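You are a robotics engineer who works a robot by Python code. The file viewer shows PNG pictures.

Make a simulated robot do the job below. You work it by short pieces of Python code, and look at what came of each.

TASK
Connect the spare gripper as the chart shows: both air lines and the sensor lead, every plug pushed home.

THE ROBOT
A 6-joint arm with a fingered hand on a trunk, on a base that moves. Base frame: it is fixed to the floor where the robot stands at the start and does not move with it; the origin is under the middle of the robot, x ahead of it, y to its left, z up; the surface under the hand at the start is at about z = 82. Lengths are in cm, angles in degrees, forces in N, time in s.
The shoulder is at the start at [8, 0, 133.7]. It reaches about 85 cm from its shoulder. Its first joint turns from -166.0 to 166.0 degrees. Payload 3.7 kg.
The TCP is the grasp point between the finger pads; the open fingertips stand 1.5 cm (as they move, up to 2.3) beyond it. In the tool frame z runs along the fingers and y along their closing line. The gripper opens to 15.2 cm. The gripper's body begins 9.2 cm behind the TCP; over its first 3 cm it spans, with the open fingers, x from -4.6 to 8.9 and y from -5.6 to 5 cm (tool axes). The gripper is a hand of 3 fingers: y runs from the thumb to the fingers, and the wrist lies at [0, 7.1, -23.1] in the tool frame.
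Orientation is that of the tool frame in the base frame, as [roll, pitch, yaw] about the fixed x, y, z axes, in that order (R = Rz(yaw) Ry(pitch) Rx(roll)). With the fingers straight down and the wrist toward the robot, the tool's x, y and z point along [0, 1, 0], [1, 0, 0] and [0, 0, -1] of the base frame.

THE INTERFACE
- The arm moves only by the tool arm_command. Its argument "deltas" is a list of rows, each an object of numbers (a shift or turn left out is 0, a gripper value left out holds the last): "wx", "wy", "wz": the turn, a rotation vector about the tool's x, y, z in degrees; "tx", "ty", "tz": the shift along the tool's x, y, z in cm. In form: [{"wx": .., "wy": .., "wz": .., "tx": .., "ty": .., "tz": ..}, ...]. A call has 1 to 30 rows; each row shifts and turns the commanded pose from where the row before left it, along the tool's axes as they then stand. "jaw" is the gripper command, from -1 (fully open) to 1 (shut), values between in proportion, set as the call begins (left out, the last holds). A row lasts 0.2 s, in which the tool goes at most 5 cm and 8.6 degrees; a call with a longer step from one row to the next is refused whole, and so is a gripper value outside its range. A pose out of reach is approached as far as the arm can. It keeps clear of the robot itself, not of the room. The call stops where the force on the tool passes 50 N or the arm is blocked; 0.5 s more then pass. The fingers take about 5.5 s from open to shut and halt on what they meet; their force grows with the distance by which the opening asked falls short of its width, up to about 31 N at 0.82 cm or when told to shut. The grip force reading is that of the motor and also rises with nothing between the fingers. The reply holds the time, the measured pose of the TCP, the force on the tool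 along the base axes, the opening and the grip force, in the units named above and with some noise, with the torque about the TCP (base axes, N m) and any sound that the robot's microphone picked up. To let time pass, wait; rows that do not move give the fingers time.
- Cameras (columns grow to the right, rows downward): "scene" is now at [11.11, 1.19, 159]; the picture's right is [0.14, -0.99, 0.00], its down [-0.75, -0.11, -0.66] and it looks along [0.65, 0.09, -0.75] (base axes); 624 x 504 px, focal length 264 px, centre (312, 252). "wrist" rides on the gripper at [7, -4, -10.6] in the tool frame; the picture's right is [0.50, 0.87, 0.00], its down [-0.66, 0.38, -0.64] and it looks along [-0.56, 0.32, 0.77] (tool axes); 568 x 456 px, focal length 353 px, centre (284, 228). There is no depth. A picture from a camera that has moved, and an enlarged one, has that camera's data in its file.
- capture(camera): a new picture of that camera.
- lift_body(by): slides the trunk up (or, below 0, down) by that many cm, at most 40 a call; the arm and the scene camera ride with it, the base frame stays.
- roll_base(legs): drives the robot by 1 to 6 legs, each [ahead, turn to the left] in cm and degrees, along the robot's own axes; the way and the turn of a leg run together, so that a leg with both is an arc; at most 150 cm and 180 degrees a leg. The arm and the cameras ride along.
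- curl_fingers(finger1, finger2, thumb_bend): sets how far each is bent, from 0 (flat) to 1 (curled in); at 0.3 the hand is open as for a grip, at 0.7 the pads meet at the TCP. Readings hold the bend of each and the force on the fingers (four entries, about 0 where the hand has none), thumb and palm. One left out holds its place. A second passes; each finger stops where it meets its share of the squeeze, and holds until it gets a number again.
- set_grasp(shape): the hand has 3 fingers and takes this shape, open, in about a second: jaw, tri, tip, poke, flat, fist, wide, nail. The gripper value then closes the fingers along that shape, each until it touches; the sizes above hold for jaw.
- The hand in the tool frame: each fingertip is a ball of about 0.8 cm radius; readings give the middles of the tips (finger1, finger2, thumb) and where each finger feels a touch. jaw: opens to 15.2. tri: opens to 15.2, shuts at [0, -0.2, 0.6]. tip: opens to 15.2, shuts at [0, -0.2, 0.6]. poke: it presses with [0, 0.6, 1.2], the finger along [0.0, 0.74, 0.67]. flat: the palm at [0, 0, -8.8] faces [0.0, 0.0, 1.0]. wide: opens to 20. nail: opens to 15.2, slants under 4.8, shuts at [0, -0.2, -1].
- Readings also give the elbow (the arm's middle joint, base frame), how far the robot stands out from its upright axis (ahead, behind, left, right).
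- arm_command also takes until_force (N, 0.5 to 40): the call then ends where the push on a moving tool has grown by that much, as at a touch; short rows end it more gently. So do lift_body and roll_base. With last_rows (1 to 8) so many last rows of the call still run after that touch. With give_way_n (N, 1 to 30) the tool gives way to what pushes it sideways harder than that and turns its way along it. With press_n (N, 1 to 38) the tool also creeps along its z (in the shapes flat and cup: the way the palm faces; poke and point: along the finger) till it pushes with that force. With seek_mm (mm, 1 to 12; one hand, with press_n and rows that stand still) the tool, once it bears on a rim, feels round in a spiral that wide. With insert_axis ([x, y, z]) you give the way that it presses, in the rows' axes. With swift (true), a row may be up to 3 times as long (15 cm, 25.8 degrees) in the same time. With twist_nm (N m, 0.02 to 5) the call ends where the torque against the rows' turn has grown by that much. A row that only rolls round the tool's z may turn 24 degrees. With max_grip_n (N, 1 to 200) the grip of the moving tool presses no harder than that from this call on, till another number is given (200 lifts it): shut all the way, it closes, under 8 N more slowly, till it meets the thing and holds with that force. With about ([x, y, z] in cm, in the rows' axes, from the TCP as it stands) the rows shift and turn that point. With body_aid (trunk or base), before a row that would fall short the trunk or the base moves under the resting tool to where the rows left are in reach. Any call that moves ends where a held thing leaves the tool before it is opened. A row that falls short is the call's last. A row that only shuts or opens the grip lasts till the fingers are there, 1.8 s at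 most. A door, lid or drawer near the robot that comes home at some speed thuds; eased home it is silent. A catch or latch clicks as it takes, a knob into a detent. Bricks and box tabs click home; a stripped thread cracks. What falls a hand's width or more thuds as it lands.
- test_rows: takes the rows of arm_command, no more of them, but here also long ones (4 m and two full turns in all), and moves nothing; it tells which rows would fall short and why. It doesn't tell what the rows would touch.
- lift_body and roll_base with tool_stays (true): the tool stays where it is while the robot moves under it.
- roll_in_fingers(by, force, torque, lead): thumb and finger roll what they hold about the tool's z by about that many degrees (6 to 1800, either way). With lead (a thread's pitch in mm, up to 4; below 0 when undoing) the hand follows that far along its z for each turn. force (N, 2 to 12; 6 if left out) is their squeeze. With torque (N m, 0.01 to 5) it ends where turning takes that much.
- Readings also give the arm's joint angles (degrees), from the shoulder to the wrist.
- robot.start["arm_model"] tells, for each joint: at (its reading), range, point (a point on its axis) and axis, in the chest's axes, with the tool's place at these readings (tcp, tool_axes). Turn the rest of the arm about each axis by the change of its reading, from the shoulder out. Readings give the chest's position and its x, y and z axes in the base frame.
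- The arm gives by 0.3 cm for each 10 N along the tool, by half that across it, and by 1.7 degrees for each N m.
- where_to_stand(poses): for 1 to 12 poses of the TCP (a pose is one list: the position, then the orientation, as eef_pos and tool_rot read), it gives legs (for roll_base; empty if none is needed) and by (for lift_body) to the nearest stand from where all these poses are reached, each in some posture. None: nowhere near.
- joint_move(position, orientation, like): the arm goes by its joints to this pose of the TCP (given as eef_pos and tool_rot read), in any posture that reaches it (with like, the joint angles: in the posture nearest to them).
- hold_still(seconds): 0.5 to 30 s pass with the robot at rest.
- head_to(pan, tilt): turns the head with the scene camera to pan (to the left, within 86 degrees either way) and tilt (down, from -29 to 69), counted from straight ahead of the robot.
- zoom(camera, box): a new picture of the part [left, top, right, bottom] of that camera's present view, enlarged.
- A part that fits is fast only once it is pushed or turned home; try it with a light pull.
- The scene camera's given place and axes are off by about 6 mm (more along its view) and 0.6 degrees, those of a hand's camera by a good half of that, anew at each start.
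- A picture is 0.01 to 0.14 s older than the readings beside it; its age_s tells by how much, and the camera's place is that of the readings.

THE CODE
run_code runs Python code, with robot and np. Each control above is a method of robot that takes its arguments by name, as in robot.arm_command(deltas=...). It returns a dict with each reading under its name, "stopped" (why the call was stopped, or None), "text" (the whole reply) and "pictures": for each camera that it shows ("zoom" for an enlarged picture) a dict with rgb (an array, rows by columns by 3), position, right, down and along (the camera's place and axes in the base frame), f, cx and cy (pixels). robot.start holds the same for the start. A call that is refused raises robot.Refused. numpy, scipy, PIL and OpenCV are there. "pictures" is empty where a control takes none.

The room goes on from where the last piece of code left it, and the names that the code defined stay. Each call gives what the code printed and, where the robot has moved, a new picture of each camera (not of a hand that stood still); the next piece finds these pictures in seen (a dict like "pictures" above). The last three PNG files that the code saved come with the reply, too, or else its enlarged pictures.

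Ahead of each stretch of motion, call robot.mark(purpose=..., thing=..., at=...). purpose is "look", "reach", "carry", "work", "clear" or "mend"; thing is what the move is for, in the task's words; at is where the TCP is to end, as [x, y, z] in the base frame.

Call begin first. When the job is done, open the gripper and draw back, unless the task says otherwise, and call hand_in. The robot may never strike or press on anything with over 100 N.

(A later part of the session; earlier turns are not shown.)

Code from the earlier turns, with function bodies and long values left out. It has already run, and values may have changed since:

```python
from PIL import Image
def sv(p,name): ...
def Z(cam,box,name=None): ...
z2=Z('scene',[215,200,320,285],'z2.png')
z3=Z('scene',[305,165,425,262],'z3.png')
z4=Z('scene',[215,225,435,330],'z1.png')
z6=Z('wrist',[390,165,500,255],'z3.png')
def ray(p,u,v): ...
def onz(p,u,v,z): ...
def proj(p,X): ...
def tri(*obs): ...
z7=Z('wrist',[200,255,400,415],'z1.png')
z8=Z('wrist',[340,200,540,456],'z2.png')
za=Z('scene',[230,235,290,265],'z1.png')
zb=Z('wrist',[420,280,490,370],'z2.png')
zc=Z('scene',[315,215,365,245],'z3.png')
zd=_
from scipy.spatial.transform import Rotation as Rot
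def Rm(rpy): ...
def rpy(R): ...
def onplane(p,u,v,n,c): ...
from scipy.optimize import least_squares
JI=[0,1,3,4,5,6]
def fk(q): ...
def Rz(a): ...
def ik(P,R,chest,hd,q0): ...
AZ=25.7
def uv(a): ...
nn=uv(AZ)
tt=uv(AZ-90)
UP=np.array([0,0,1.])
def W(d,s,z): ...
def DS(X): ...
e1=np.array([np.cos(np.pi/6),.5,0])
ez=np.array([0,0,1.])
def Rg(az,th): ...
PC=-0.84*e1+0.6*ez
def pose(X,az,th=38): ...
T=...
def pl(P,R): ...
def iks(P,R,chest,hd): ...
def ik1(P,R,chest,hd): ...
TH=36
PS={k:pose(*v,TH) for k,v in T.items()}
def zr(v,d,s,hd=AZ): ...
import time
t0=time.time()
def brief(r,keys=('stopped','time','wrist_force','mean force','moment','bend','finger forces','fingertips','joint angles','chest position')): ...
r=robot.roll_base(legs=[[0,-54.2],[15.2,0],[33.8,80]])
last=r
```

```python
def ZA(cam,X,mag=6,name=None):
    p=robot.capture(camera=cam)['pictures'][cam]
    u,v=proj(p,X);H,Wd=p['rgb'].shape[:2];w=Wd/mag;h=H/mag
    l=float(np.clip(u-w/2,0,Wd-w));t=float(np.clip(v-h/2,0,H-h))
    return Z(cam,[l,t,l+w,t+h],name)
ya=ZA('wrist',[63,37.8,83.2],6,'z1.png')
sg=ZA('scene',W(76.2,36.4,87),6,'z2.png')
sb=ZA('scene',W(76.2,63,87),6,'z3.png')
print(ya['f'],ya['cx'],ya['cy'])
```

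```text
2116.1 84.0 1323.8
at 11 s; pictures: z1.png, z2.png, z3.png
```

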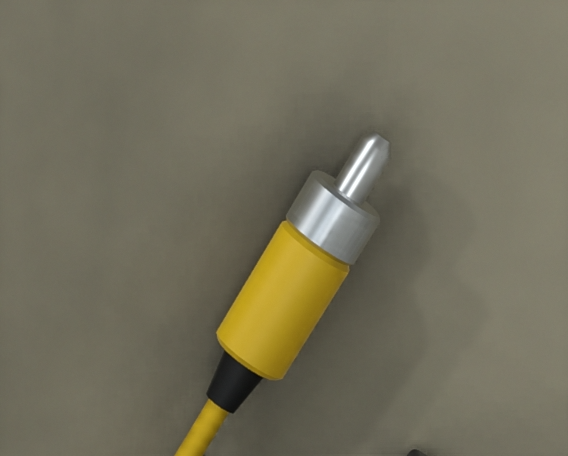

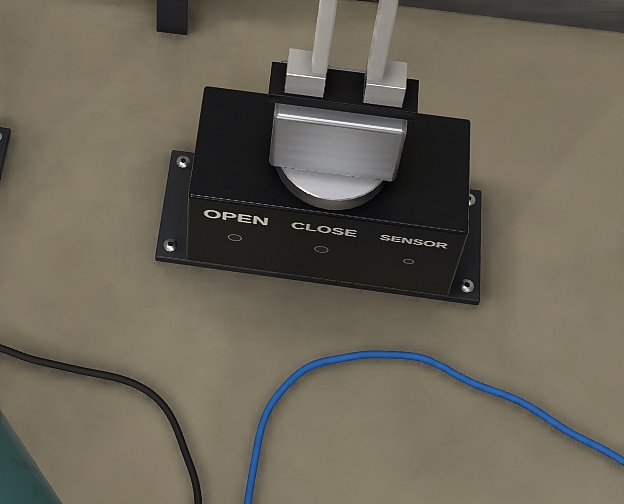

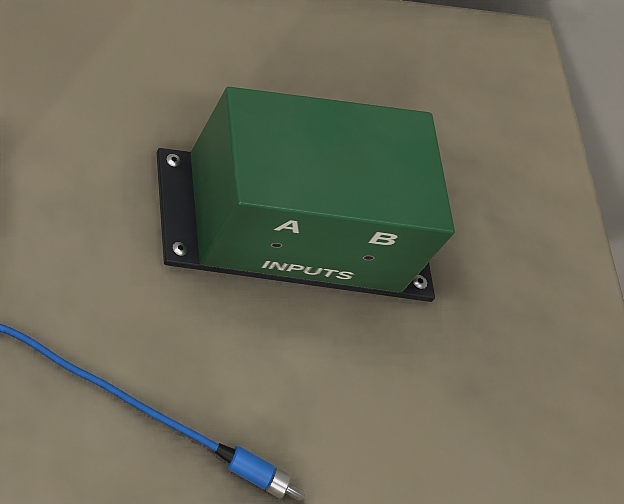

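```python
ba=ZA('wrist',[52,17,83.2],6,'z1.png')
va=ZA('wrist',W(76.2,1,86),3,'z2.png')
su=ZA('scene',W(66,60,83.2),6,'z3.png')
```

```text
at 11 s; pictures: z1.png, z2.png, z3.png
```

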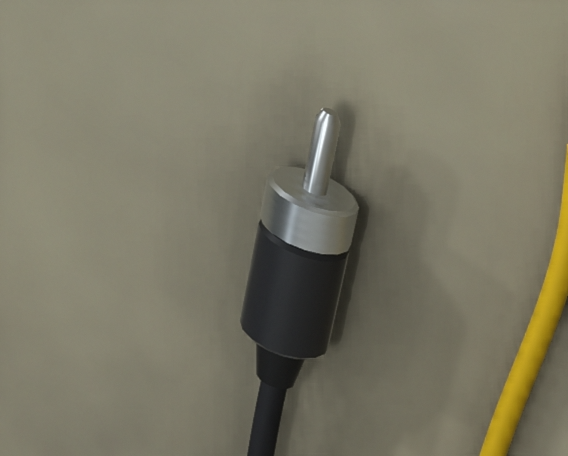

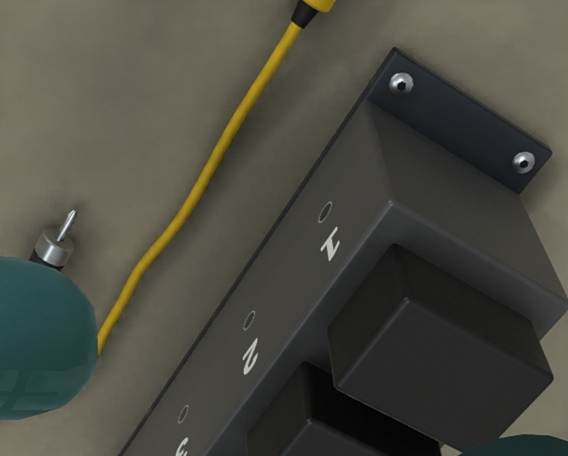

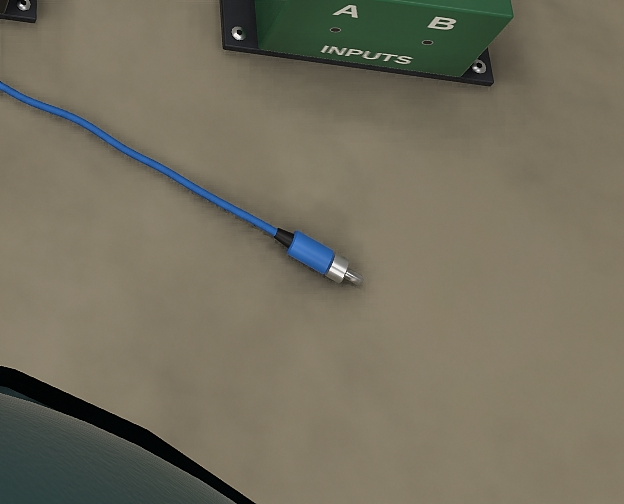

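```python
OBS=[]
def ob(p,**k):
    cam='wrist' if p['rgb'].shape[1]==568 else 'scene'
    for n,(u,v) in k.items(): OBS.append((cam,{a:b for a,b in p.items() if a!='rgb'},n,u,v))
ob(z2,vsFL=(117,369),vsBL=(107,308),vsFR=(457,292),y1e=(128,418),b1e=(374,405),b1t=(295,424))
ob(za,v1=(138,302),v2=(274.5,272),v3=(409.5,242),v4=(541,213))
ob(z6,vsFL=(452,314),y1e=(244,307),y1t=(338,110))
ob(z8,v1=(391.5,144),open=(231.5,392),close=(218,413),gsFL=(243,330))
ob(zb,v2=(257,154.5),v3=(174.5,283),v4=(103.5,393))
ob(z7,b1t=(504,91),b1e=(471,173),b2e=(112,156),b2t=(114,66))
ob(z4,b2e=(208,331),b2t=(167,343))
ob(zc,open=(186,323),close=(331,291),sens=(472,259),gsFL=(60,413),gsFR=(553,302),gsBL=(10,297))
ob(zd,A=(286,321),B=(393,297),isFL=(162,398),isBL=(99,312))
ob(ya,y1e=(221,406),y1t=(380,138))
ob(ba,b2e=(275,378),b2t=(328,110))
ob(va,v1=(324.5,212.5),v2=(249,321),v3=(183,414),vsFL=(401,84),vsBL=(523,163),b1t=(73,211))
ob(sg,open=(235,237.5),close=(321.5,249.5),sens=(408.5,261.5),gsFL=(170,245),gsBL=(182.5,162),gsFR=(467,286))
ob(sb,A=(276.5,245),B=(368.5,257.5),isFL=(179,248),isBL=(173,160))
CAL={'wrist':np.zeros(6),'scene':np.zeros(6)}
def cor(p,c=None):
    if c is None: c=CAL['wrist' if p['rgb'].shape[1]==568 else 'scene']
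    A=np.c_[p['right'],p['down'],p['along']]
    B=A@Rot.from_rotvec(np.radians(c[3:])).as_matrix()
    q=dict(p);q.update(position=p['position']+A@c[:3],right=B[:,0],down=B[:,1],along=B[:,2]);return q
PT={}
def BA(verbose=True):
    names=sorted({o[2] for o in OBS if sum(1 for k in OBS if k[2]==o[2])>1})
    X0=[PT[n] if n in PT else tri(*[(o[1],o[3],o[4]) for o in OBS if o[2]==n])[0] for n in names]
    O=[o for o in OBS if o[2] in names]
    def f(x):
        c={'wrist':x[:6],'scene':x[6:12]};X=x[12:].reshape(-1,3);res=[]
        for cam,p,n,u,v in O:
            q=cor(p,c[cam]);Xi=X[names.index(n)]
            e=(proj(q,Xi)-(u,v))/p['f']*((Xi-q['position'])@q['along'])
            sig=np.hypot(0.03,0.8/p['f']*np.linalg.norm(Xi-q['position']))
            res+=list(e/sig)
        return np.r_[res,x[:6]/.35,x[6:12]/.6]
    s=least_squares(f,np.r_[CAL['wrist'],CAL['scene'],np.ravel(X0)],loss='soft_l1',f_scale=1.5)
    CAL['wrist']=s.x[:6];CAL['scene']=s.x[6:12]
    for n,X in zip(names,s.x[12:].reshape(-1,3)): PT[n]=X
    sd=np.sqrt(np.diag(np.linalg.inv(s.jac.T@s.jac)))
    print('cal',CAL,'sd',sd[:12],'rms',np.sqrt(np.mean(s.fun**2)))
    print('bad',[(o[0],o[2],np.round(s.fun[2*i:2*i+2],1)) for i,o in enumerate(O) if np.abs(s.fun[2*i:2*i+2]).max()>2.5])
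    if verbose:
        for i,n in enumerate(names): print(n,DS(PT[n]),sd[12+3*i:15+3*i])
BA()
```

```text
cal {'wrist': array([-0.04, -0.09, -0.1 ,  0.23,  0.4 ,  0.02]), 'scene': array([ 0.08, -0.02,  0.09, -0.11,  0.3 ,  0.41])} sd [0.22 0.24 0.29 0.21 0.3  0.22 0.47 0.45 0.47 0.27 0.27 0.26] rms 0.8628085638767845
bad [('wrist', 'b2e', array([ 0.5, -8.1]))]
A [76.43 61.89 85.9 ] [0.47 0.63 0.56]
B [76.41 66.69 85.85] [0.5  0.67 0.59]
b1e [69.92 10.11 83.01] [0.25 0.34 0.43]
b1t [70.26  5.26 82.57] [0.23 0.31 0.43]
b2e [54.43  9.86 82.71] [0.28 0.38 0.42]
b2t [54.4   5.08 82.42] [0.27 0.35 0.41]
close [76.63 37.32 86.12] [0.36 0.48 0.45]
gsBL [82.8  28.87 82.6 ] [0.34 0.43 0.49]
gsFL [77.59 28.8  82.37] [0.33 0.43 0.46]
gsFR [77.37 45.8  82.3 ] [0.4  0.53 0.51]
isBL [82.7  57.81 82.14] [0.48 0.61 0.58]
isFL [77.26 57.73 82.23] [0.46 0.61 0.57]
open [76.69 32.52 86.15] [0.34 0.45 0.44]
sens [76.57 42.08 86.12] [0.38 0.5  0.48]
v1 [76.96 -0.67 86.5 ] [0.2  0.27 0.43]
v2 [76.93  4.08 86.43] [0.22 0.29 0.42]
v3 [76.88  8.84 86.38] [0.24 0.32 0.42]
v4 [76.85 13.62 86.33] [0.26 0.34 0.43]
vsBL [83.16 -4.4  82.75] [0.21 0.25 0.49]
vsFL [77.85 -4.47 82.75] [0.19 0.25 0.44]
y1e [73.82 -4.3  82.68] [0.19 0.26 0.43]
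y1t [73.89 -8.77 82.59] [0.18 0.24 0.44]
at 11 s; pictures: none, as the robot has not moved
```

```python
from scipy.interpolate import PchipInterpolator
def cur(): return np.array(last['eef_pos'],float),Rm(last['tool_rot'])
def path(wps,v=3.0,w=6.5,start=None,ease=True):
    P0,R0=start or cur()
    Ps=[P0+R0@PC]+[p+r@PC for p,r in wps];Rs=[R0]+[r for p,r in wps]
    rv=[Rot.from_matrix(r@R0.T).as_rotvec() for r in Rs]
    u=np.r_[0,np.cumsum([max(np.linalg.norm(Ps[i+1]-Ps[i])/v,np.degrees(np.linalg.norm(rv[i+1]-rv[i]))/w,1e-3) for i in range(len(wps))])]
    fp=PchipInterpolator(u,[DS(p) for p in Ps]);fr=PchipInterpolator(u,rv)
    uu=np.linspace(0,u[-1],400)
    c=np.r_[0,np.cumsum(np.maximum(np.linalg.norm(np.diff(fp(uu),axis=0),axis=1)/v,np.degrees(np.linalg.norm(np.diff(fr(uu),axis=0),axis=1))/w)+1e-9)]
    if ease and c[-1]>2:
        n=int(np.ceil(c[-1]-1.9));wt_=np.r_[0.5,np.ones(n),0.8,0.4,0.2]
    else: wt_=np.ones(max(1,int(np.ceil(c[-1]))))
    us=np.interp(np.cumsum(wt_)/wt_.sum()*c[-1],c,uu)
    out=[]
    for x in us:
        R=Rot.from_rotvec(fr(x)).as_matrix()@R0;out.append((W(*fp(x))-R@PC,R))
    return out
def torows(poses,start=None):
    P,R=start or cur();rows=[]
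    for p,r in poses:
        t=R.T@(p-P);w=np.degrees(Rot.from_matrix(R.T@r).as_rotvec())
        rows.append(dict(zip(('tx','ty','tz','wx','wy','wz'),[float(a) for a in np.r_[t,w]])));P,R=p,r
    return rows
def check(poses,dz=0,step=2):
    q=np.array(last['joint angles'],float);ch=np.array(last['chest position'])+[0,0,dz];ax=last['chest axes'][0];hd=np.degrees(np.arctan2(ax[1],ax[0]))
    for i,(p,r) in enumerate(poses):
        q,e=ik(p,r,ch,hd,q)
        if i%step==0 or e>.05 or i==len(poses)-1: print(i,np.round(DS(p+r@PC),1),np.round(q[JI]),round(e,2),'wrist',np.round(DS(p+r@np.array([0,7.1,-23.1]))))
def run(poses,**kw):
    global last
    rows=torows(poses)
    for i in range(0,len(rows),30):
        last=robot.arm_command(deltas=rows[i:i+30],**kw)
        if last['stopped']: break
    brief(last)
    P,R=cur();print('  err',DS(P-poses[-1][0]),np.degrees(Rot.from_matrix(R@poses[-1][1].T).as_rotvec()))
    return last
def mark(purpose,thing,P): robot.mark(purpose=purpose,thing=thing,at=[round(float(a),1) for a in P])
def curl(**k):
    global last
    last=robot.curl_fingers(**k);brief(last)
ps=path([pose(W(69.0,7,100),AZ+86,28),pose(W(69.3,9.5,90),AZ+86,TH)])
check(ps);print(robot.test_rows(deltas=torows(ps))['text'])
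```

```text
0 [ 70.1  -3.7 107.3] [ -42.   78.    2.   27. -110.   41.] 0.72 wrist [ 77.  -4. 131.]
1 [ 69.8  -1.9 106.9] [ -40.   77.    2.   25. -113.   34.] 2.22 wrist [ 77.  -1. 131.]
2 [ 69.6  -0.1 106.3] [ -38.   76.    2.   24. -114.   25.] 3.6 wrist [ 76.   2. 130.]
3 [ 69.4   1.8 105.3] [ -36.   74.    2.   22. -115.   16.] 4.85 wrist [ 75.   5. 129.]
4 [ 69.2   3.6 104. ] [ -33.   72.    2.   21. -115.    6.] 5.92 wrist [ 75.   8. 128.]
5 [ 69.    5.6 102. ] [ -29.   69.    2.   20. -114.   -5.] 6.71 wrist [ 75.  12. 125.]
6 [69.   7.2 99.6] [ -25.   66.    2.   20. -111.  -14.] 7.0 wrist [ 75.  15. 123.]
7 [69.   8.3 96.9] [ -23.   62.    2.   21. -107.  -20.] 6.71 wrist [ 75.  17. 119.]
8 [69.1  9.  94. ] [ -21.   59.    2.   22. -102.  -24.] 6.04 wrist [ 75.  19. 116.]
9 [69.2  9.3 91.7] [-19.  56.   2.  23. -99. -27.] 5.33 wrist [ 75.  20. 114.]
10 [69.3  9.5 90.6] [-19.  55.   2.  23. -97. -28.] 4.92 wrist [ 75.  20. 112.]
11 [69.3  9.5 90. ] [-19.  55.   2.  23. -96. -28.] 4.7 wrist [ 75.  20. 112.]
would fall short: row 1, 2, 3, 4, 5, 6, 7, 8, 9, 10, 11 (row 1: joint 3 at its end (1 is at the shoulder); short by 0.9 cm and 3.0 degrees; no clear posture reaches the last pose from here; it does with the base 30.0 cm ahead and 0.0 to the left; it does with the tool turned by [15.0, 2.0, -2.0] degrees about the base axes; with body_aid the robot looks for a place from which the rows are in reach)
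fingertips at the last pose, as now bent (base frame): [[68.1, 17.5, 93.5], [69.9, 21.8, 89.4], [64.7, 19.7, 90.2]]
at 11 s; pictures: scene, wrist
```

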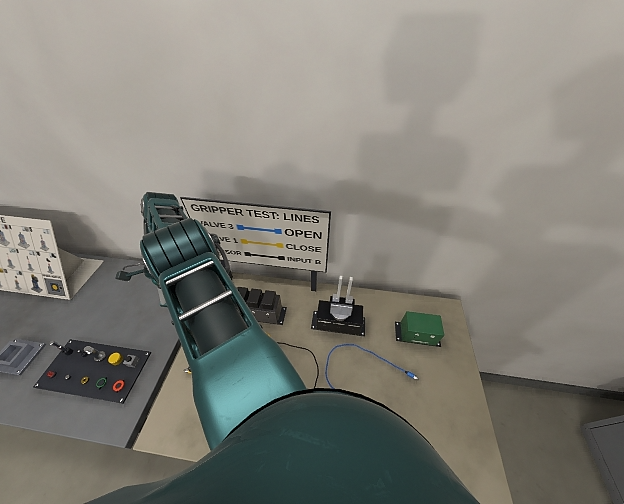

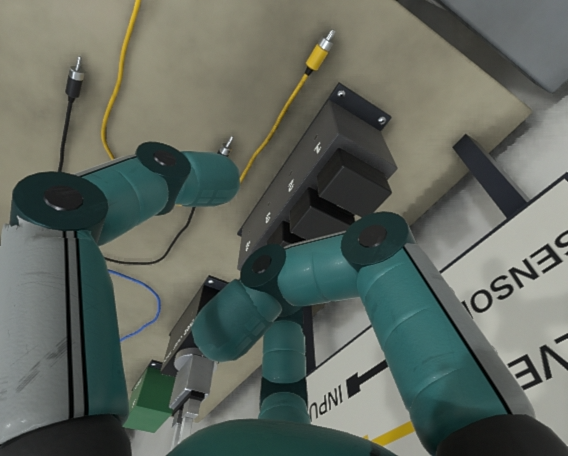

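```python
def t2(*o): 
    X,e=tri(*[(cor(p),u,v) for p,u,v in o]);return DS(X),e
print('valve top FL',t2((za,36,240),(va,392,202)))
print('sol top FL',t2((za,42,150),(va,405,298)),'FR',t2((za,143,129),(va,333,383)),'BL',t2((za,25,44),(va,553,378)))
print('g top FL',t2((zc,108,245),(sg,190,196)),'FR',t2((zc,563,147),(sg,469,230)),'BL',t2((zc,39,101),(sg,205,88)))
print('gbody top FL',t2((z3,147,237),(sg,277,114)),'FR',t2((z3,237,221),(sg,404,129)))
print('ibox top FL',t2((zd,240,258),(sb,239,203)),'FR',t2((zd,488,205),(sb,454,231)))
s1=seen['scene'];print('gfinger top',t2((z3,180,66),(s1,339.5,277)),t2((z3,221,59),(s1,351,278.5)))
```

```text
valve top FL (array([77.16, -3.28, 90.42]), [0.024, 0.024])
sol top FL (array([77.81, -2.27, 93.76]), [0.048, 0.048]) FR (array([77.7 ,  0.99, 93.76]), [0.085, 0.085]) BL (array([83.05, -2.22, 93.67]), [0.08, 0.08])
g top FL (array([76.91, 29.92, 90.06]), [0.013, 0.013]) FR (array([77.03, 44.86, 89.71]), [0.044, 0.044]) BL (array([83.51, 29.98, 90.19]), [0.001, 0.001])
gbody top FL (array([78.76, 34.08, 96.54]), [0.042, 0.042]) FR (array([78.61, 40.66, 96.53]), [0.136, 0.136])
ibox top FL (array([76.61, 58.91, 89.82]), [0.04, 0.04]) FR (array([76.63, 69.83, 89.57]), [0.044, 0.044])
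gfinger top (array([ 79.93,  35.71, 109.38]), [0.22, 0.22]) (array([ 80.22,  38.8 , 109.01]), [0.102, 0.102])
at 11 s; pictures: none, as the robot has not moved
```

```python
ZT=82.0
BOX={'valve':([76.9,-3.4,80],[84.2,16.4,90.5]),'sol':([77.6,-2.4,80],[83.2,15.4,93.9]),'gblock':([76.6,29.8,80],[83.6,45,90.3]),
'gbody':([77.2,33.8,80],[83,41,99]),'gfing':([79,34.5,80],[81,40,109.6]),'ibox':([76.4,58.8,80],[83.6,70,90.1]),
'chart':([91,-12,80],[95,32,123]),'table':([37,-100,60],[120,82,ZT])}
e2=np.array([-e1[0],.5,0]);e3=np.array([0,-1.,0])
def hand_spheres(Rt=2.7):
    S=[]
    for nm,e in (('f2',e2),('th',e3)):
        S+=[(nm+'tip',Rt*e+.6*ez,.8),(nm+'J3',(Rt+1.3)*e-1.4*ez,.85),(nm+'J2',(4.3+Rt*.45)*e-4.5*ez,1.15),(nm+'mid',4.6*e-7*ez,1.25)]
    S+=[('f1J2',3.0*e1-4.1*ez,1.15),('f1J3',0*e1-2.7*ez,.9),('f1mid',3.3*e1-7*ez,1.25)]
    for a in range(0,360,45): S+=[('body',uv(a)*3.6-10.4*ez,1.4),('body',uv(a)*3.6-13*ez,1.4)]
    S+=[('cam',np.array([7.8,-4.5,-11.7]),2.6),('mount',np.array([0,2.5,-17.7]),4.5),('wrist',np.array([0,7.1,-23.1]),5.)]
    return S
def clear(P,R,Rt=2.7,skip=()):
    best={}
    for nm,c,rad in hand_spheres(Rt):
        X=DS(P+R@c)
        for b,(lo,hi) in BOX.items():
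            d=np.linalg.norm(np.maximum(0,np.maximum(np.array(lo)-X,X-np.array(hi))))-rad
            k='table' if b=='table' else 'obst'
            if k not in best or d<best[k][0]: best[k]=(round(float(d),1),nm,b)
    return best['obst'],best['table'][:2]
def chest():
    ax=last['chest axes'][0];return np.array(last['chest position'],float),np.degrees(np.arctan2(ax[1],ax[0]))
def jpath(wps,v=3.0,w=6.5):
    ch,hd=chest();P0,R0=cur()
    q0=np.array(last['joint angles'],float);qs=[q0]
    for p,r in wps:
        q,e=ik1(p,r,ch,hd)
        if e>.05: print('UNREACHED',DS(p+r@PC),q,e)
        qs.append(q)
    def F(q):
        p,r,_=fk(q);return ch+Rz(hd)@p,Rz(hd)@r
    Ps=[(P0,R0)]+list(wps)
    u=np.r_[0,np.cumsum([max(np.linalg.norm(Ps[i+1][0]-Ps[i][0])/v,np.degrees(Rot.from_matrix(Ps[i+1][1]@Ps[i][1].T).magnitude())/w,np.abs(qs[i+1]-qs[i]).max()/9,1e-3) for i in range(len(wps))])]
    fq=PchipInterpolator(u,qs);p0,r0=F(q0);dp=P0-p0;dr=Rot.from_matrix(R0@r0.T).as_rotvec()
    def G(x):
        p,r=F(fq(x));k=max(0,1-x/u[1]);return p+k*dp,Rot.from_rotvec(k*dr).as_matrix()@r
    uu=np.linspace(0,u[-1],200);g=[G(x) for x in uu]
    c=np.r_[0,np.cumsum([max(np.linalg.norm(b[0]-a[0])/v,np.degrees(Rot.from_matrix(b[1]@a[1].T).magnitude())/w,1e-9) for a,b in zip(g,g[1:])])]
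    if c[-1]>2: n=int(np.ceil(c[-1]-1.9));wt_=np.r_[0.5,np.ones(n),0.8,0.4,0.2]
    else: wt_=np.ones(max(1,int(np.ceil(c[-1]))))
    return [G(x) for x in np.interp(np.cumsum(wt_)/wt_.sum()*c[-1],c,uu)]
def check(poses,dz=0,step=2,Rt=2.7):
    ch,hd=chest();ch=ch+[0,0,dz]
    for i,(p,r) in enumerate(poses):
        q,e=ik1(p,r,ch,hd);c=clear(p,r,Rt)
        if i%step==0 or e>.05 or i==len(poses)-1 or c[0][0]<1: print(i,np.round(DS(p+r@PC),1),np.round(q[JI]),round(e,2),c)
    print(robot.test_rows(deltas=torows(poses)[:30])['text'].split('\n')[0])
for az,z,s,d in [(90,83,8.4,70),(85,84,8.4,70),(75,86,9,69.5),(70,87,9,69.5),(65,88,9,69),(60,90,9,68.5)]:
    print(az,z,ik1(*pose(W(d,s,z),AZ+az,TH),*chest()),clear(*pose(W(d,s,z),AZ+az,TH)))
ps=jpath([pose(W(65,5,98),AZ+60,20),pose(W(69.3,9,87),AZ+70,TH)]);check(ps,Rt=3.7)
```

```text
90 83 (array([ -21.  ,   32.36,    0.  ,   39.81,   22.48, -100.56,  -21.68]), np.float64(3.517707680870638e-14)) ((1.0, 'f2J2', 'valve'), (-0.1, 'f2tip'))
85 84 (array([ -20.83,   28.05,    0.  ,   50.04,   25.18, -104.09,  -14.87]), np.float64(4.943600651566278e-13)) ((1.4, 'f2J2', 'valve'), (0.9, 'f2tip'))
75 86 (array([ -20.3 ,   20.51,    0.  ,   67.16,   30.07, -108.21,   -1.57]), np.float64(1.6742820832653116e-13)) ((2.8, 'f2J2', 'valve'), (2.9, 'f2tip'))
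70 87 (array([ -20.48,   18.16,    0.  ,   73.01,   32.2 , -108.53,    5.01]), np.float64(9.17504804785447e-14)) ((3.3, 'f2J2', 'valve'), (3.9, 'f2tip'))
65 88 (array([ -21.07,   15.22,    0.  ,   79.61,   34.15, -108.53,   12.05]), np.float64(5.1988542065238505e-14)) ((4.4, 'f2J2', 'valve'), (4.9, 'f2tip'))
60 90 (array([ -21.84,   12.62,    0.  ,   87.7 ,   36.1 , -109.72,   20.34]), np.float64(2.8469525500509455e-12)) ((5.6, 'f2J3', 'valve'), (6.9, 'f2tip'))
UNREACHED [65.  5. 98.] [ -35.53   16.29    0.     97.59   36.12 -115.     48.29] 4.6165496509398904
0 [ 70.8  -5.5 106.5] [ -43.   72.   14.   29. -112.   47.] 0.02 ((10.1, 'wrist', 'chart'), (23.6, 'f2tip'))
2 [ 71.6  -7.2 101.7] [ -42.   54.   43.   32. -112.   47.] 0.0 ((8.0, 'f2tip', 'sol'), (18.6, 'thtip'))
4 [68.7 -4.2 98.1] [ -41.   35.   73.   34. -114.   48.] 0.0 ((6.9, 'f2tip', 'sol'), (14.8, 'thtip'))
6 [65.6  0.1 96.3] [ -39.   22.   91.   36. -115.   48.] 0.0 ((9.2, 'f2tip', 'sol'), (12.9, 'thtip'))
8 [66.7  4.4 94.7] [ -33.   16.   95.   36. -114.   43.] 0.0 ((8.0, 'f2tip', 'sol'), (11.3, 'thtip'))
10 [69.2  7.  90.4] [ -25.   17.   83.   34. -111.   19.] 0.0 ((4.1, 'f2J3', 'valve'), (6.9, 'thtip'))
12 [69.4  8.7 87.5] [ -21.   18.   75.   32. -109.    7.] 0.0 ((3.2, 'f2J2', 'valve'), (4.1, 'thtip'))
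13 [69.3  9.  87. ] [ -21.   18.   74.   32. -109.    5.] 0.0 ((3.2, 'f2J2', 'valve'), (3.6, 'f2tip'))
would fall short: row 3, 4, 5, 6, 7, 8, 13 (row 3: joint 3 at its end (1 is at the shoulder); short by 2.3 cm and 6.0 degrees; another posture of the arm reaches the last pose; with body_aid the robot looks for a place from which the rows are in reach)
at 11 s; pictures: scene, wrist
```

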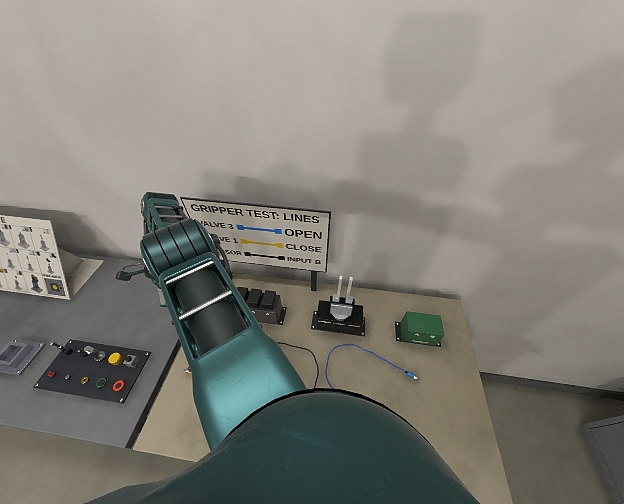

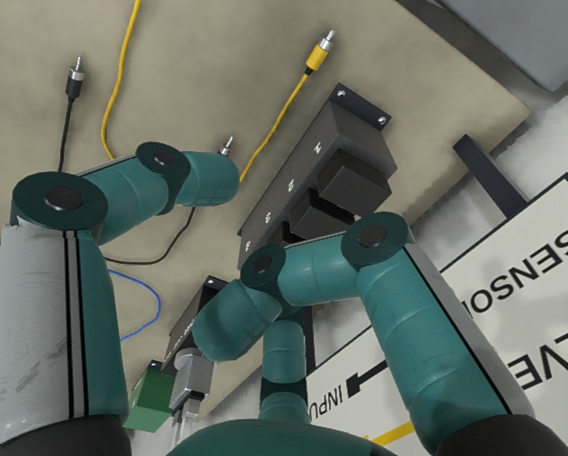

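```python
def FK(q):
    ch,hd=chest();p,r,_=fk(np.array(q,float));return ch+Rz(hd)@p,Rz(hd)@r
print([(a,round(np.linalg.norm(fk(np.array([0,40,0,a,0,-90,0.]))[2][4]-[8,0,0]),2)) for a in (2,10,20,30,40,50)])
goal=pose(W(69.0,9.5,88),AZ+64,TH)
ps=jpath([FK([-34,27,0,78,33,-102,36]),goal]);check(ps,Rt=3.7)
ps2=jpath([goal]);check(ps2,Rt=3.7)
```

```text
[(2, np.float64(60.4)), (10, np.float64(60.68)), (20, np.float64(60.61)), (30, np.float64(60.09)), (40, np.float64(59.12)), (50, np.float64(57.71))]
0 [ 71.   -5.5 106.5] [ -43.   71.   16.   29. -113.   48.] 0.0 ((10.2, 'wrist', 'chart'), (23.6, 'thtip'))
2 [ 74.1  -8.4 103.3] [ -42.   63.   28.   29. -105.   44.] 0.0 ((9.2, 'f2tip', 'sol'), (20.1, 'thtip'))
4 [ 75.9  -8.5 101.3] [ -40.   49.   52.   31. -103.   43.] 0.0 ((7.2, 'f2tip', 'sol'), (17.8, 'thtip'))
6 [75.2 -4.5 98.6] [ -36.   33.   74.   32. -102.   39.] 0.0 ((3.6, 'f2tip', 'sol'), (14.9, 'thtip'))
8 [73.3 -0.5 94.7] [ -33.   26.   78.   33. -102.   35.] 0.0 ((1.4, 'f2tip', 'sol'), (11.1, 'thtip'))
10 [71.4  3.7 91.1] [ -29.   20.   80.   34. -104.   28.] 0.0 ((2.5, 'f2tip', 'valve'), (7.5, 'thtip'))
12 [69.6  8.  88.6] [ -23.   16.   81.   34. -107.   17.] 0.0 ((3.8, 'f2J3', 'valve'), (5.2, 'thtip'))
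14 [69.   9.5 88. ] [ -20.   15.   81.   34. -109.   13.] 0.0 ((4.2, 'f2J2', 'valve'), (4.6, 'f2tip'))
every row is in reach
0 [ 70.8  -4.4 106.2] [ -42.   70.   17.   29. -115.   47.] 0.03 ((9.5, 'wrist', 'chart'), (23.3, 'f2tip'))
2 [ 73.   -3.2 101.1] [ -38.   67.   14.   29. -107.   37.] 0.0 ((6.4, 'wrist', 'chart'), (18.0, 'f2tip'))
4 [74.2 -0.8 96. ] [ -34.   53.   33.   30. -109.   32.] 0.0 ((1.2, 'f2tip', 'sol'), (12.8, 'f2tip'))
5 [74.3  0.8 93.7] [ -32.   46.   41.   31. -109.   29.] 0.0 ((0.2, 'f2tip', 'sol'), (10.4, 'f2tip'))
6 [73.9  2.7 91.6] [ -29.   39.   50.   32. -109.   25.] 0.0 ((0.1, 'f2J3', 'sol'), (8.3, 'f2tip'))
7 [73.   4.7 89.9] [ -27.   32.   59.   32. -109.   21.] 0.0 ((0.3, 'f2J3', 'valve'), (6.6, 'f2tip'))
8 [71.6  6.8 88.7] [ -24.   25.   68.   33. -109.   18.] 0.0 ((1.7, 'f2J3', 'valve'), (5.3, 'f2tip'))
10 [69.4  9.1 88. ] [ -21.   16.   79.   34. -109.   13.] 0.0 ((3.8, 'f2J2', 'valve'), (4.6, 'f2tip'))
11 [69.   9.5 88. ] [ -20.   15.   81.   34. -109.   13.] 0.0 ((4.2, 'f2J2', 'valve'), (4.6, 'f2tip'))
every row is in reach
at 11 s; pictures: scene, wrist
```

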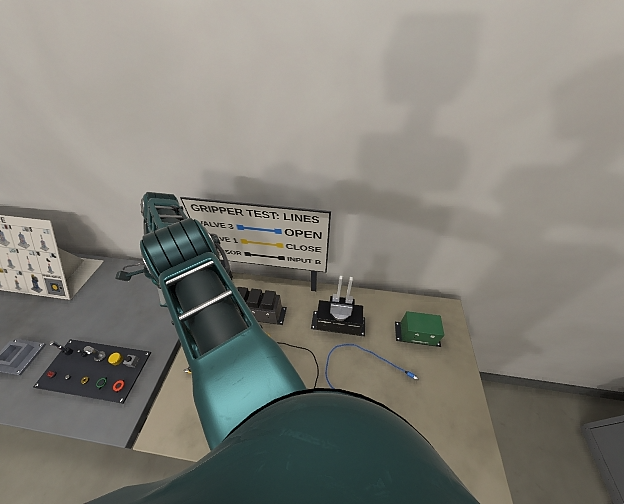

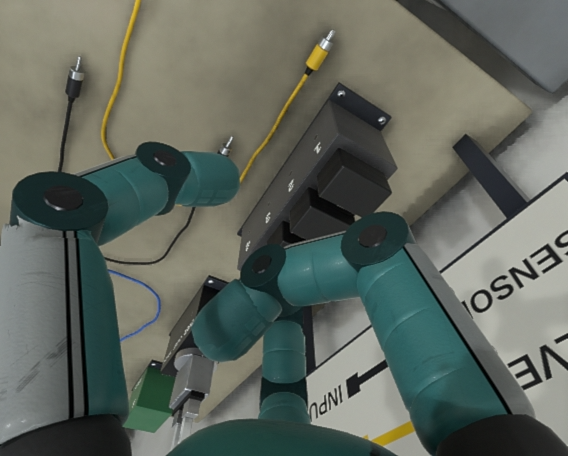

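```python
ps=jpath([FK([-34,22,0,81,33,-106,36]),goal]);check(ps,Rt=2.8)
tr=robot.test_rows(deltas=torows(ps))['text']
if tr.startswith('every') and min(clear(*p)[0][0] for p in ps)>2.5:
    mark('reach','sensor lead plug',goal[0])
    curl(finger2=0.6,thumb_bend=0.6)
    run(ps)
```

```text
0 [ 70.9  -5.4 106.4] [ -43.   71.   15.   29. -113.   47.] 0.0 ((10.1, 'wrist', 'chart'), (23.6, 'thtip'))
2 [ 73.2  -7.6 102.2] [ -42.   61.   31.   29. -107.   44.] 0.0 ((8.5, 'f2tip', 'sol'), (19.2, 'thtip'))
4 [73.6 -6.7 99. ] [ -40.   43.   59.   31. -106.   43.] 0.0 ((5.2, 'f2tip', 'sol'), (15.8, 'thtip'))
6 [71.8 -2.4 96. ] [ -37.   29.   77.   32. -106.   39.] 0.0 ((3.7, 'f2tip', 'sol'), (12.7, 'thtip'))
8 [69.6  1.4 92.4] [ -34.   22.   81.   33. -106.   36.] 0.0 ((5.0, 'f2tip', 'valve'), (9.2, 'thtip'))
10 [68.7  5.8 89.2] [ -28.   17.   81.   34. -107.   26.] 0.0 ((5.4, 'f2J3', 'valve'), (6.0, 'thtip'))
12 [68.9  9.  88.1] [ -22.   15.   81.   34. -108.   15.] 0.0 ((4.6, 'f2J2', 'valve'), (5.0, 'thtip'))
13 [69.   9.5 88. ] [ -20.   15.   81.   34. -109.   13.] 0.0 ((4.4, 'f2J2', 'valve'), (4.9, 'thtip'))
would fall short: row 3, 4, 5, 6, 7, 8, 9, 10, 11, 12, 13, 14 (row 3: joint 3 at its end (1 is at the shoulder); short by 0.8 cm and 2.0 degrees; another posture of the arm reaches the last pose; with body_aid the robot looks for a place from which the rows are in reach)
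at 11 s; pictures: scene, wrist
```

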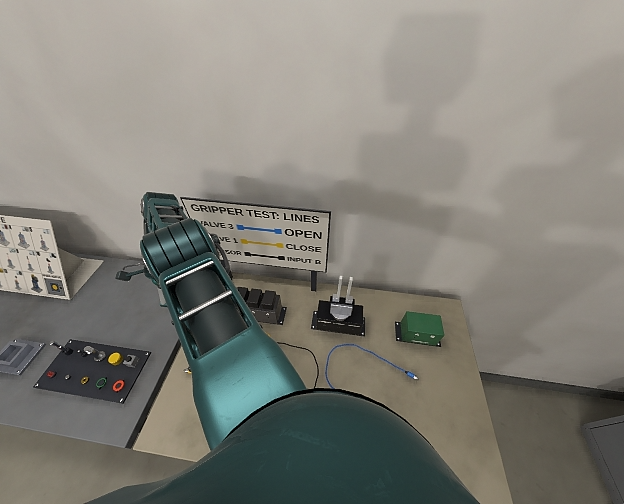

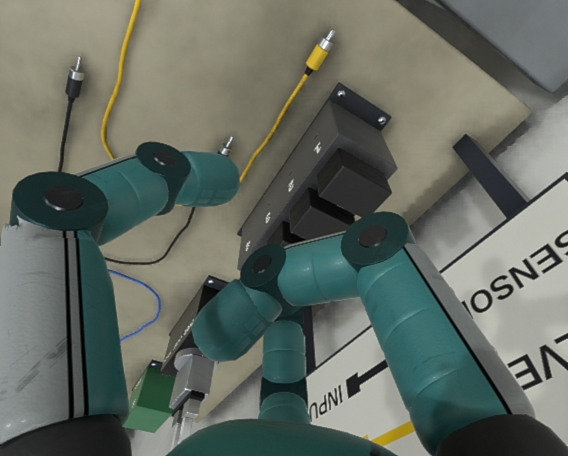

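```python
qm=[-35,23,0,84,33,-106,36];pm=FK(qm)
check(jpath([pm]),step=1)
mark('reach','sensor lead plug',goal[0])
curl(finger2=0.6,thumb_bend=0.6)
last=robot.joint_move(position=[float(a) for a in pm[0]],orientation=rpy(pm[1]),like=qm);brief(last)
ps=jpath([goal]);check(ps)
if robot.test_rows(deltas=torows(ps))['text'].startswith('every') and min(clear(*p)[0][0] for p in ps)>2.5: run(ps)
```

```text
0 [ 70.8  -4.9 106.3] [ -42.   70.   17.   29. -115.   48.] 0.0 ((9.8, 'wrist', 'chart'), (23.4, 'thtip'))
1 [ 72.   -5.4 103.8] [ -41.   70.   14.   28. -108.   43.] 0.04 ((8.7, 'wrist', 'chart'), (21.0, 'thtip'))
2 [ 73.   -5.5 101.3] [ -40.   62.   25.   29. -108.   42.] 0.0 ((7.2, 'f2tip', 'sol'), (18.4, 'thtip'))
3 [73.6 -5.2 98.7] [ -39.   53.   38.   30. -108.   41.] 0.0 ((4.6, 'f2tip', 'sol'), (15.7, 'thtip'))
4 [73.5 -4.3 96.7] [ -38.   44.   52.   31. -107.   39.] 0.0 ((2.8, 'f2tip', 'sol'), (13.6, 'thtip'))
5 [72.7 -2.9 95.4] [ -37.   35.   66.   32. -107.   38.] 0.0 ((2.6, 'f2tip', 'sol'), (12.2, 'thtip'))
6 [71.6 -1.5 94.9] [ -36.   28.   76.   32. -106.   37.] 0.0 ((3.5, 'f2tip', 'sol'), (11.7, 'thtip'))
7 [70.9 -0.7 94.9] [ -35.   25.   82.   33. -106.   36.] 0.0 ((4.2, 'f2tip', 'sol'), (11.7, 'thtip'))
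8 [70.6 -0.3 95. ] [ -35.   23.   84.   33. -106.   36.] 0.0 ((4.5, 'f2tip', 'sol'), (11.7, 'thtip'))
every row is in reach
DS [ 70.58  -5.33 108.06] [-180.0, -0.1, 115.6] {'stopped': None, 'time': 12.0, 'wrist_force': [-0.1, 0.7, -0.1], 'mean force': [-0.33, 0.26, -0.24], 'moment': [0.01, 0.0, 0.0], 'bend': [1.0, 0.6, 0.61], 'finger forces': [0.0, 0.0, 0.1, 0.0, 0.1, 0.0], 'fingertips': [[-1.81, -1.08, -4.67], [-2.42, 1.44, 0.62], [0.03, -1.92, 0.01]], 'joint angles': [-42.7, 77.6, 0.0, 2.3, 27.5, -109.3, 45.0], 'chest position': [38.49, -20.11, 143.0]}
DS [70.67 -0.56 96.06] [156.7, -27.2, 120.4] {'stopped': None, 'time': 14.8, 'wrist_force': [-0.3, -0.7, -0.7], 'moment': [0.0, 0.03, 0.03], 'bend': [1.0, 0.6, 0.61], 'finger forces': [0.0, 0.1, 0.0, 0.0, 0.1, 0.1], 'fingertips': [[-1.81, -1.08, -4.67], [-2.42, 1.44, 0.62], [-0.03, -2.04, 0.14]], 'joint angles': [-35.1, 23.0, 0.0, 84.1, 33.0, -106.0, 36.0], 'chest position': [38.6, -20.11, 142.99]}
0 [70.6  0.8 94.3] [ -34.   22.   84.   33. -107.   34.] 0.0 ((4.4, 'f2tip', 'sol'), (11.1, 'thtip'))
2 [70.4  4.8 91.4] [ -28.   19.   83.   34. -107.   25.] 0.0 ((3.9, 'f2tip', 'valve'), (8.2, 'thtip'))
4 [69.5  8.3 88.8] [ -23.   16.   81.   34. -108.   16.] 0.0 ((4.3, 'f2J2', 'valve'), (5.7, 'thtip'))
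6 [69.   9.5 88. ] [ -21.   14.   81.   34. -109.   13.] 0.0 ((4.5, 'f2J2', 'valve'), (4.9, 'f2tip'))
every row is in reach
DS [69.07  9.19 88.82] [160.1, -30.6, 125.1] {'stopped': None, 'time': 16.7, 'wrist_force': [0.3, 0.2, -0.4], 'moment': [-0.02, 0.02, 0.01], 'bend': [1.0, 0.6, 0.61], 'finger forces': [0.0, 0.0, 0.0, 0.0, 0.0, 0.0], 'fingertips': [[-1.81, -1.08, -4.67], [-2.42, 1.44, 0.62], [-0.03, -2.04, 0.14]], 'joint angles': [-20.8, 14.3, 0.0, 80.7, 34.2, -108.2, 13.0], 'chest position': [38.6, -20.11, 142.99]}
  extra {"joints allow a turn about the tool's z of": [150.0, -180.0]}
  err [-0.08 -0.02 -0.16] [-0.03  0.05 -0.08]
at 17 s; pictures: scene, wrist
```

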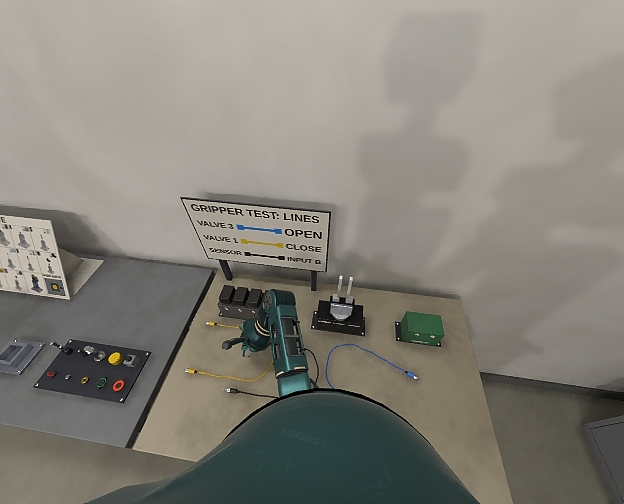

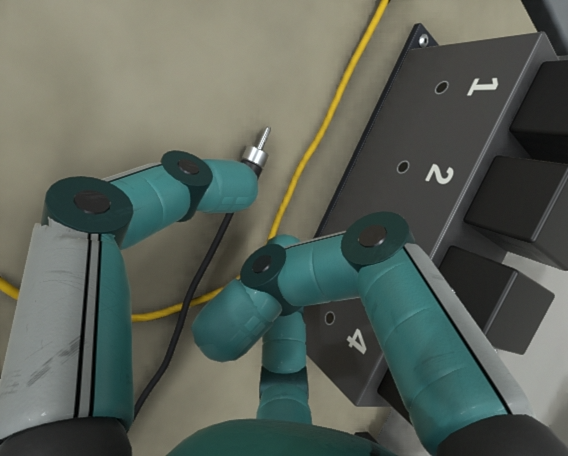

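```python
import cv2
from scipy.ndimage import map_coordinates,gaussian_filter
from scipy.optimize import minimize
def ringfit(p,X,r0,search=0.45):
    # hole ring lies in the socket face; returns pixel centre, radius, score
    q=cor(p);g=gaussian_filter(p['rgb'].astype(float).mean(2),0.8)
    a=np.linspace(0,2*np.pi,72,endpoint=False);C=np.outer(np.cos(a),tt)+np.outer(np.sin(a),UP)
    def val(c,r):
        uv_=proj(q,c+r*C);return map_coordinates(g,[uv_[:,1]-.5,uv_[:,0]-.5],order=1,mode='nearest')
    def sc(x):
        c=X+x[0]*tt+x[1]*UP;r=x[2]
        m=val(c,r);return -np.mean(np.clip(np.minimum(m-val(c,r-.06),m-val(c,r+.06)),-5,70))
    G=[(sc((i,j,r0)),i,j) for i in np.arange(-search,search,.025) for j in np.arange(-search*1.5,search*1.5,.025)]
    b=min(G);x0=np.array([b[1],b[2],r0])
    s=minimize(sc,x0,method='Nelder-Mead',options=dict(initial_simplex=np.r_[[x0],x0+np.eye(3)*.015],xatol=1e-4))
    c=X+s.x[0]*tt+s.x[1]*UP
    return proj(q,c),s.x,-s.fun,proj(q,c+s.x[2]*C)
def draw(p,pts,name=None,col=(255,0,0)):
    im=np.ascontiguousarray(p['rgb'].astype(np.uint8)).copy() if isinstance(p,dict) else p
    for u,v in pts:
        if 0<=u<im.shape[1] and 0<=v<im.shape[0]: im[int(v),int(u)]=col
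    if name: Image.fromarray(im).save(name)
    return im
HR={'v1':.32,'v2':.32,'v3':.32,'v4':.32,'open':.32,'close':.32,'sens':.235,'A':.235,'B':.235}
def holes(names,cam='wrist',add=True,name='z1.png'):
    ims=[];out={}
    for n in names:
        p=ZA(cam,PT[n],6);c,x,s,ring=ringfit(p,PT[n],HR[n]);print(n,c,np.round(x,3),round(s,1))
        out[n]=(p,c)
        if add and s>8: ob(p,**{n:tuple(c)})
        im=draw(p,ring[::2]);im=np.pad(im,((100,100),(100,100),(0,0)));u,v=np.clip(c,0,[567,455]).astype(int);ims.append(im[v:v+200,u:u+200])
    Image.fromarray(np.hstack(ims)).save(name);return out
holes(['v1','v2','v4'])
bb=ZA('wrist',W(70.2,6.5,82.6),6,'z2.png')
vs=ZA('wrist',PT['vsFL'],6,'z3.png')
print(proj(cor(bb),PT['b1t']),proj(cor(vs),PT['vsFL']))
P,R=cur();print('thumb centre',proj(cor(bb),P+R@np.array(last['fingertips'][2])))
```

```text
v1 [256.09 282.84] [0.28 0.05 0.35] 61.8
v2 [262.47 274.46] [0.24 0.07 0.35] 59.2
v4 [269.76 263.63] [0.18 0.07 0.35] 46.3
[334.81 122.94] [264.74 218.43]
thumb centre [116.12 523.43]
at 17 s; pictures: z1.png, z2.png, z3.png
```

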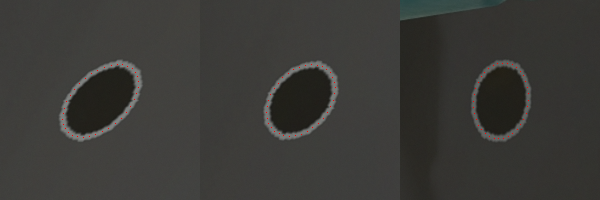

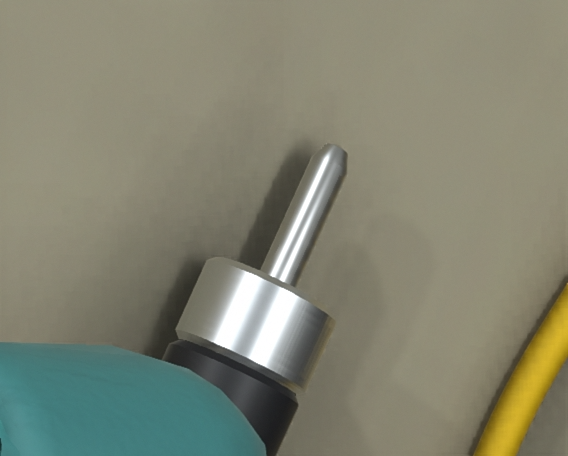

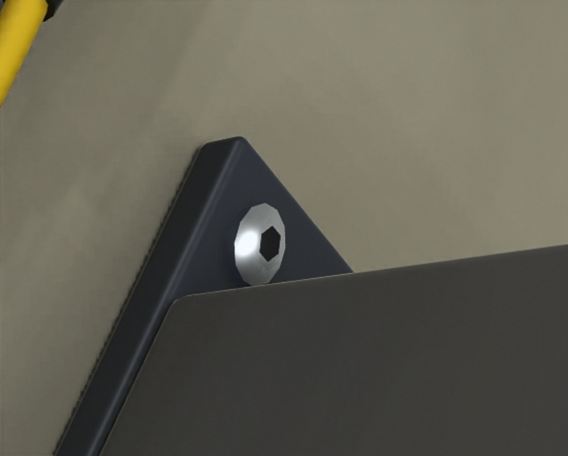

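```python
ob(bb,b1t=(337,147));ob(vs,vsFL=(270,243))
OBS[:]=[o for o in OBS if not(o[2]=='b2e' and o[3]==112)]
HN=['v1','v2','v3','v4','open','close','sens','A','B']
def BA(verbose=True):
    names=sorted({o[2] for o in OBS if sum(1 for k in OBS if k[2]==o[2])>1})
    X0=[PT[n] if n in PT else tri(*[(o[1],o[3],o[4]) for o in OBS if o[2]==n])[0] for n in names]
    O=[o for o in OBS if o[2] in names]
    keys=sorted({tuple(np.round(o[1]['position'],0)) for o in O});ki=np.array([keys.index(tuple(np.round(o[1]['position'],0))) for o in O])
    ni=np.array([names.index(o[2]) for o in O]);ci=np.array([0 if o[0]=='wrist' else 1 for o in O])
    A=np.array([np.c_[o[1]['right'],o[1]['down'],o[1]['along']] for o in O]);C=np.array([o[1]['position'] for o in O]);F=np.array([o[1]['f'] for o in O])
    U=np.array([[(o[3]-o[1]['cx'])/o[1]['f'],(o[4]-o[1]['cy'])/o[1]['f']] for o in O]);s0=np.array([0.01 if o[2] in HN else .05 for o in O])
    hi=[names.index(n) for n in HN];N=len(names)
    def f(x):
        c=x[:12].reshape(2,6);X=x[12:12+3*N].reshape(-1,3);dk=x[12+3*N:].reshape(-1,3)
        Rc=Rot.from_rotvec(np.radians(c[:,3:])).as_matrix()
        Y=np.einsum('nij,ni->nj',A,X[ni]-C-dk[ki])-c[ci,:3];Y=np.einsum('nij,ni->nj',Rc[ci],Y)
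        e=(Y[:,:2]-U*Y[:,2:])/np.hypot(s0,0.8/F*np.linalg.norm(Y,axis=1))[:,None]
        H=X[hi];s=H@tt;d=H@nn;d=d-np.polyval(np.polyfit(s,d,1),s)
        return np.r_[e.ravel(),x[:6]/.35,x[6:12]/.6,dk.ravel()/.05,(H[:,2]-H[:,2].mean())/.03,d/.05]
    s=least_squares(f,np.r_[CAL['wrist'],CAL['scene'],np.ravel(X0),np.zeros(3*len(keys))],loss='soft_l1',f_scale=2)
    CAL['wrist']=s.x[:6];CAL['scene']=s.x[6:12]
    for n,X in zip(names,s.x[12:12+3*N].reshape(-1,3)): PT[n]=X
    sd=np.sqrt(np.diag(np.linalg.inv(s.jac.T@s.jac)))
    print('cal',CAL,'sd',sd[:6],'rms',round(np.sqrt(np.mean(s.fun**2)),2),'max pose shift',np.abs(s.x[12+3*N:]).max().round(2))
    print('bad',[(o[0],o[2],np.round(s.fun[2*i:2*i+2],1)) for i,o in enumerate(O) if np.abs(s.fun[2*i:2*i+2]).max()>2.5])
    for i,n in enumerate(names):
        if verbose is True or n in verbose: print(n,DS(PT[n]),sd[12+3*i:15+3*i])
BA()
```

```text
cal {'wrist': array([ 0.06, -0.02, -0.19, -0.14,  0.21, -0.27]), 'scene': array([ 0.09,  0.02, -0.14,  0.07,  0.47,  0.12])} sd [0.17 0.19 0.17 0.11 0.18 0.18] rms 0.32 max pose shift 0.04
bad []
A [76.55 62.26 86.45] [0.39 0.34 0.13]
B [76.51 67.04 86.45] [0.41 0.36 0.14]
b1e [70.   10.47 83.12] [0.22 0.2  0.16]
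b1t [70.37  5.59 82.65] [0.19 0.18 0.15]
b2e [54.43 10.33 82.62] [0.24 0.22 0.2 ]
b2t [54.42  5.46 82.53] [0.23 0.21 0.18]
close [76.76 37.71 86.44] [0.29 0.26 0.14]
gsBL [82.97 29.27 82.82] [0.3  0.24 0.24]
gsFL [77.73 29.2  82.6 ] [0.27 0.24 0.17]
gsFR [77.51 46.21 82.67] [0.36 0.29 0.24]
isBL [82.84 58.2  82.64] [0.42 0.34 0.26]
isFL [77.4  58.13 82.72] [0.41 0.34 0.25]
open [76.82 32.9  86.44] [0.28 0.25 0.14]
sens [76.73 42.48 86.45] [0.31 0.28 0.13]
v1 [77.13 -0.37 86.45] [0.17 0.16 0.13]
v2 [77.09  4.4  86.44] [0.18 0.17 0.13]
v3 [77.05  9.18 86.45] [0.19 0.18 0.13]
v4 [77.   13.97 86.45] [0.21 0.19 0.13]
vsBL [83.38 -4.12 82.63] [0.2  0.15 0.26]
vsFL [78.01 -4.18 82.72] [0.16 0.15 0.14]
y1e [73.94 -4.   82.62] [0.17 0.15 0.16]
y1t [74.   -8.5  82.51] [0.17 0.14 0.19]
at 17 s; pictures: none, as the robot has not moved
```

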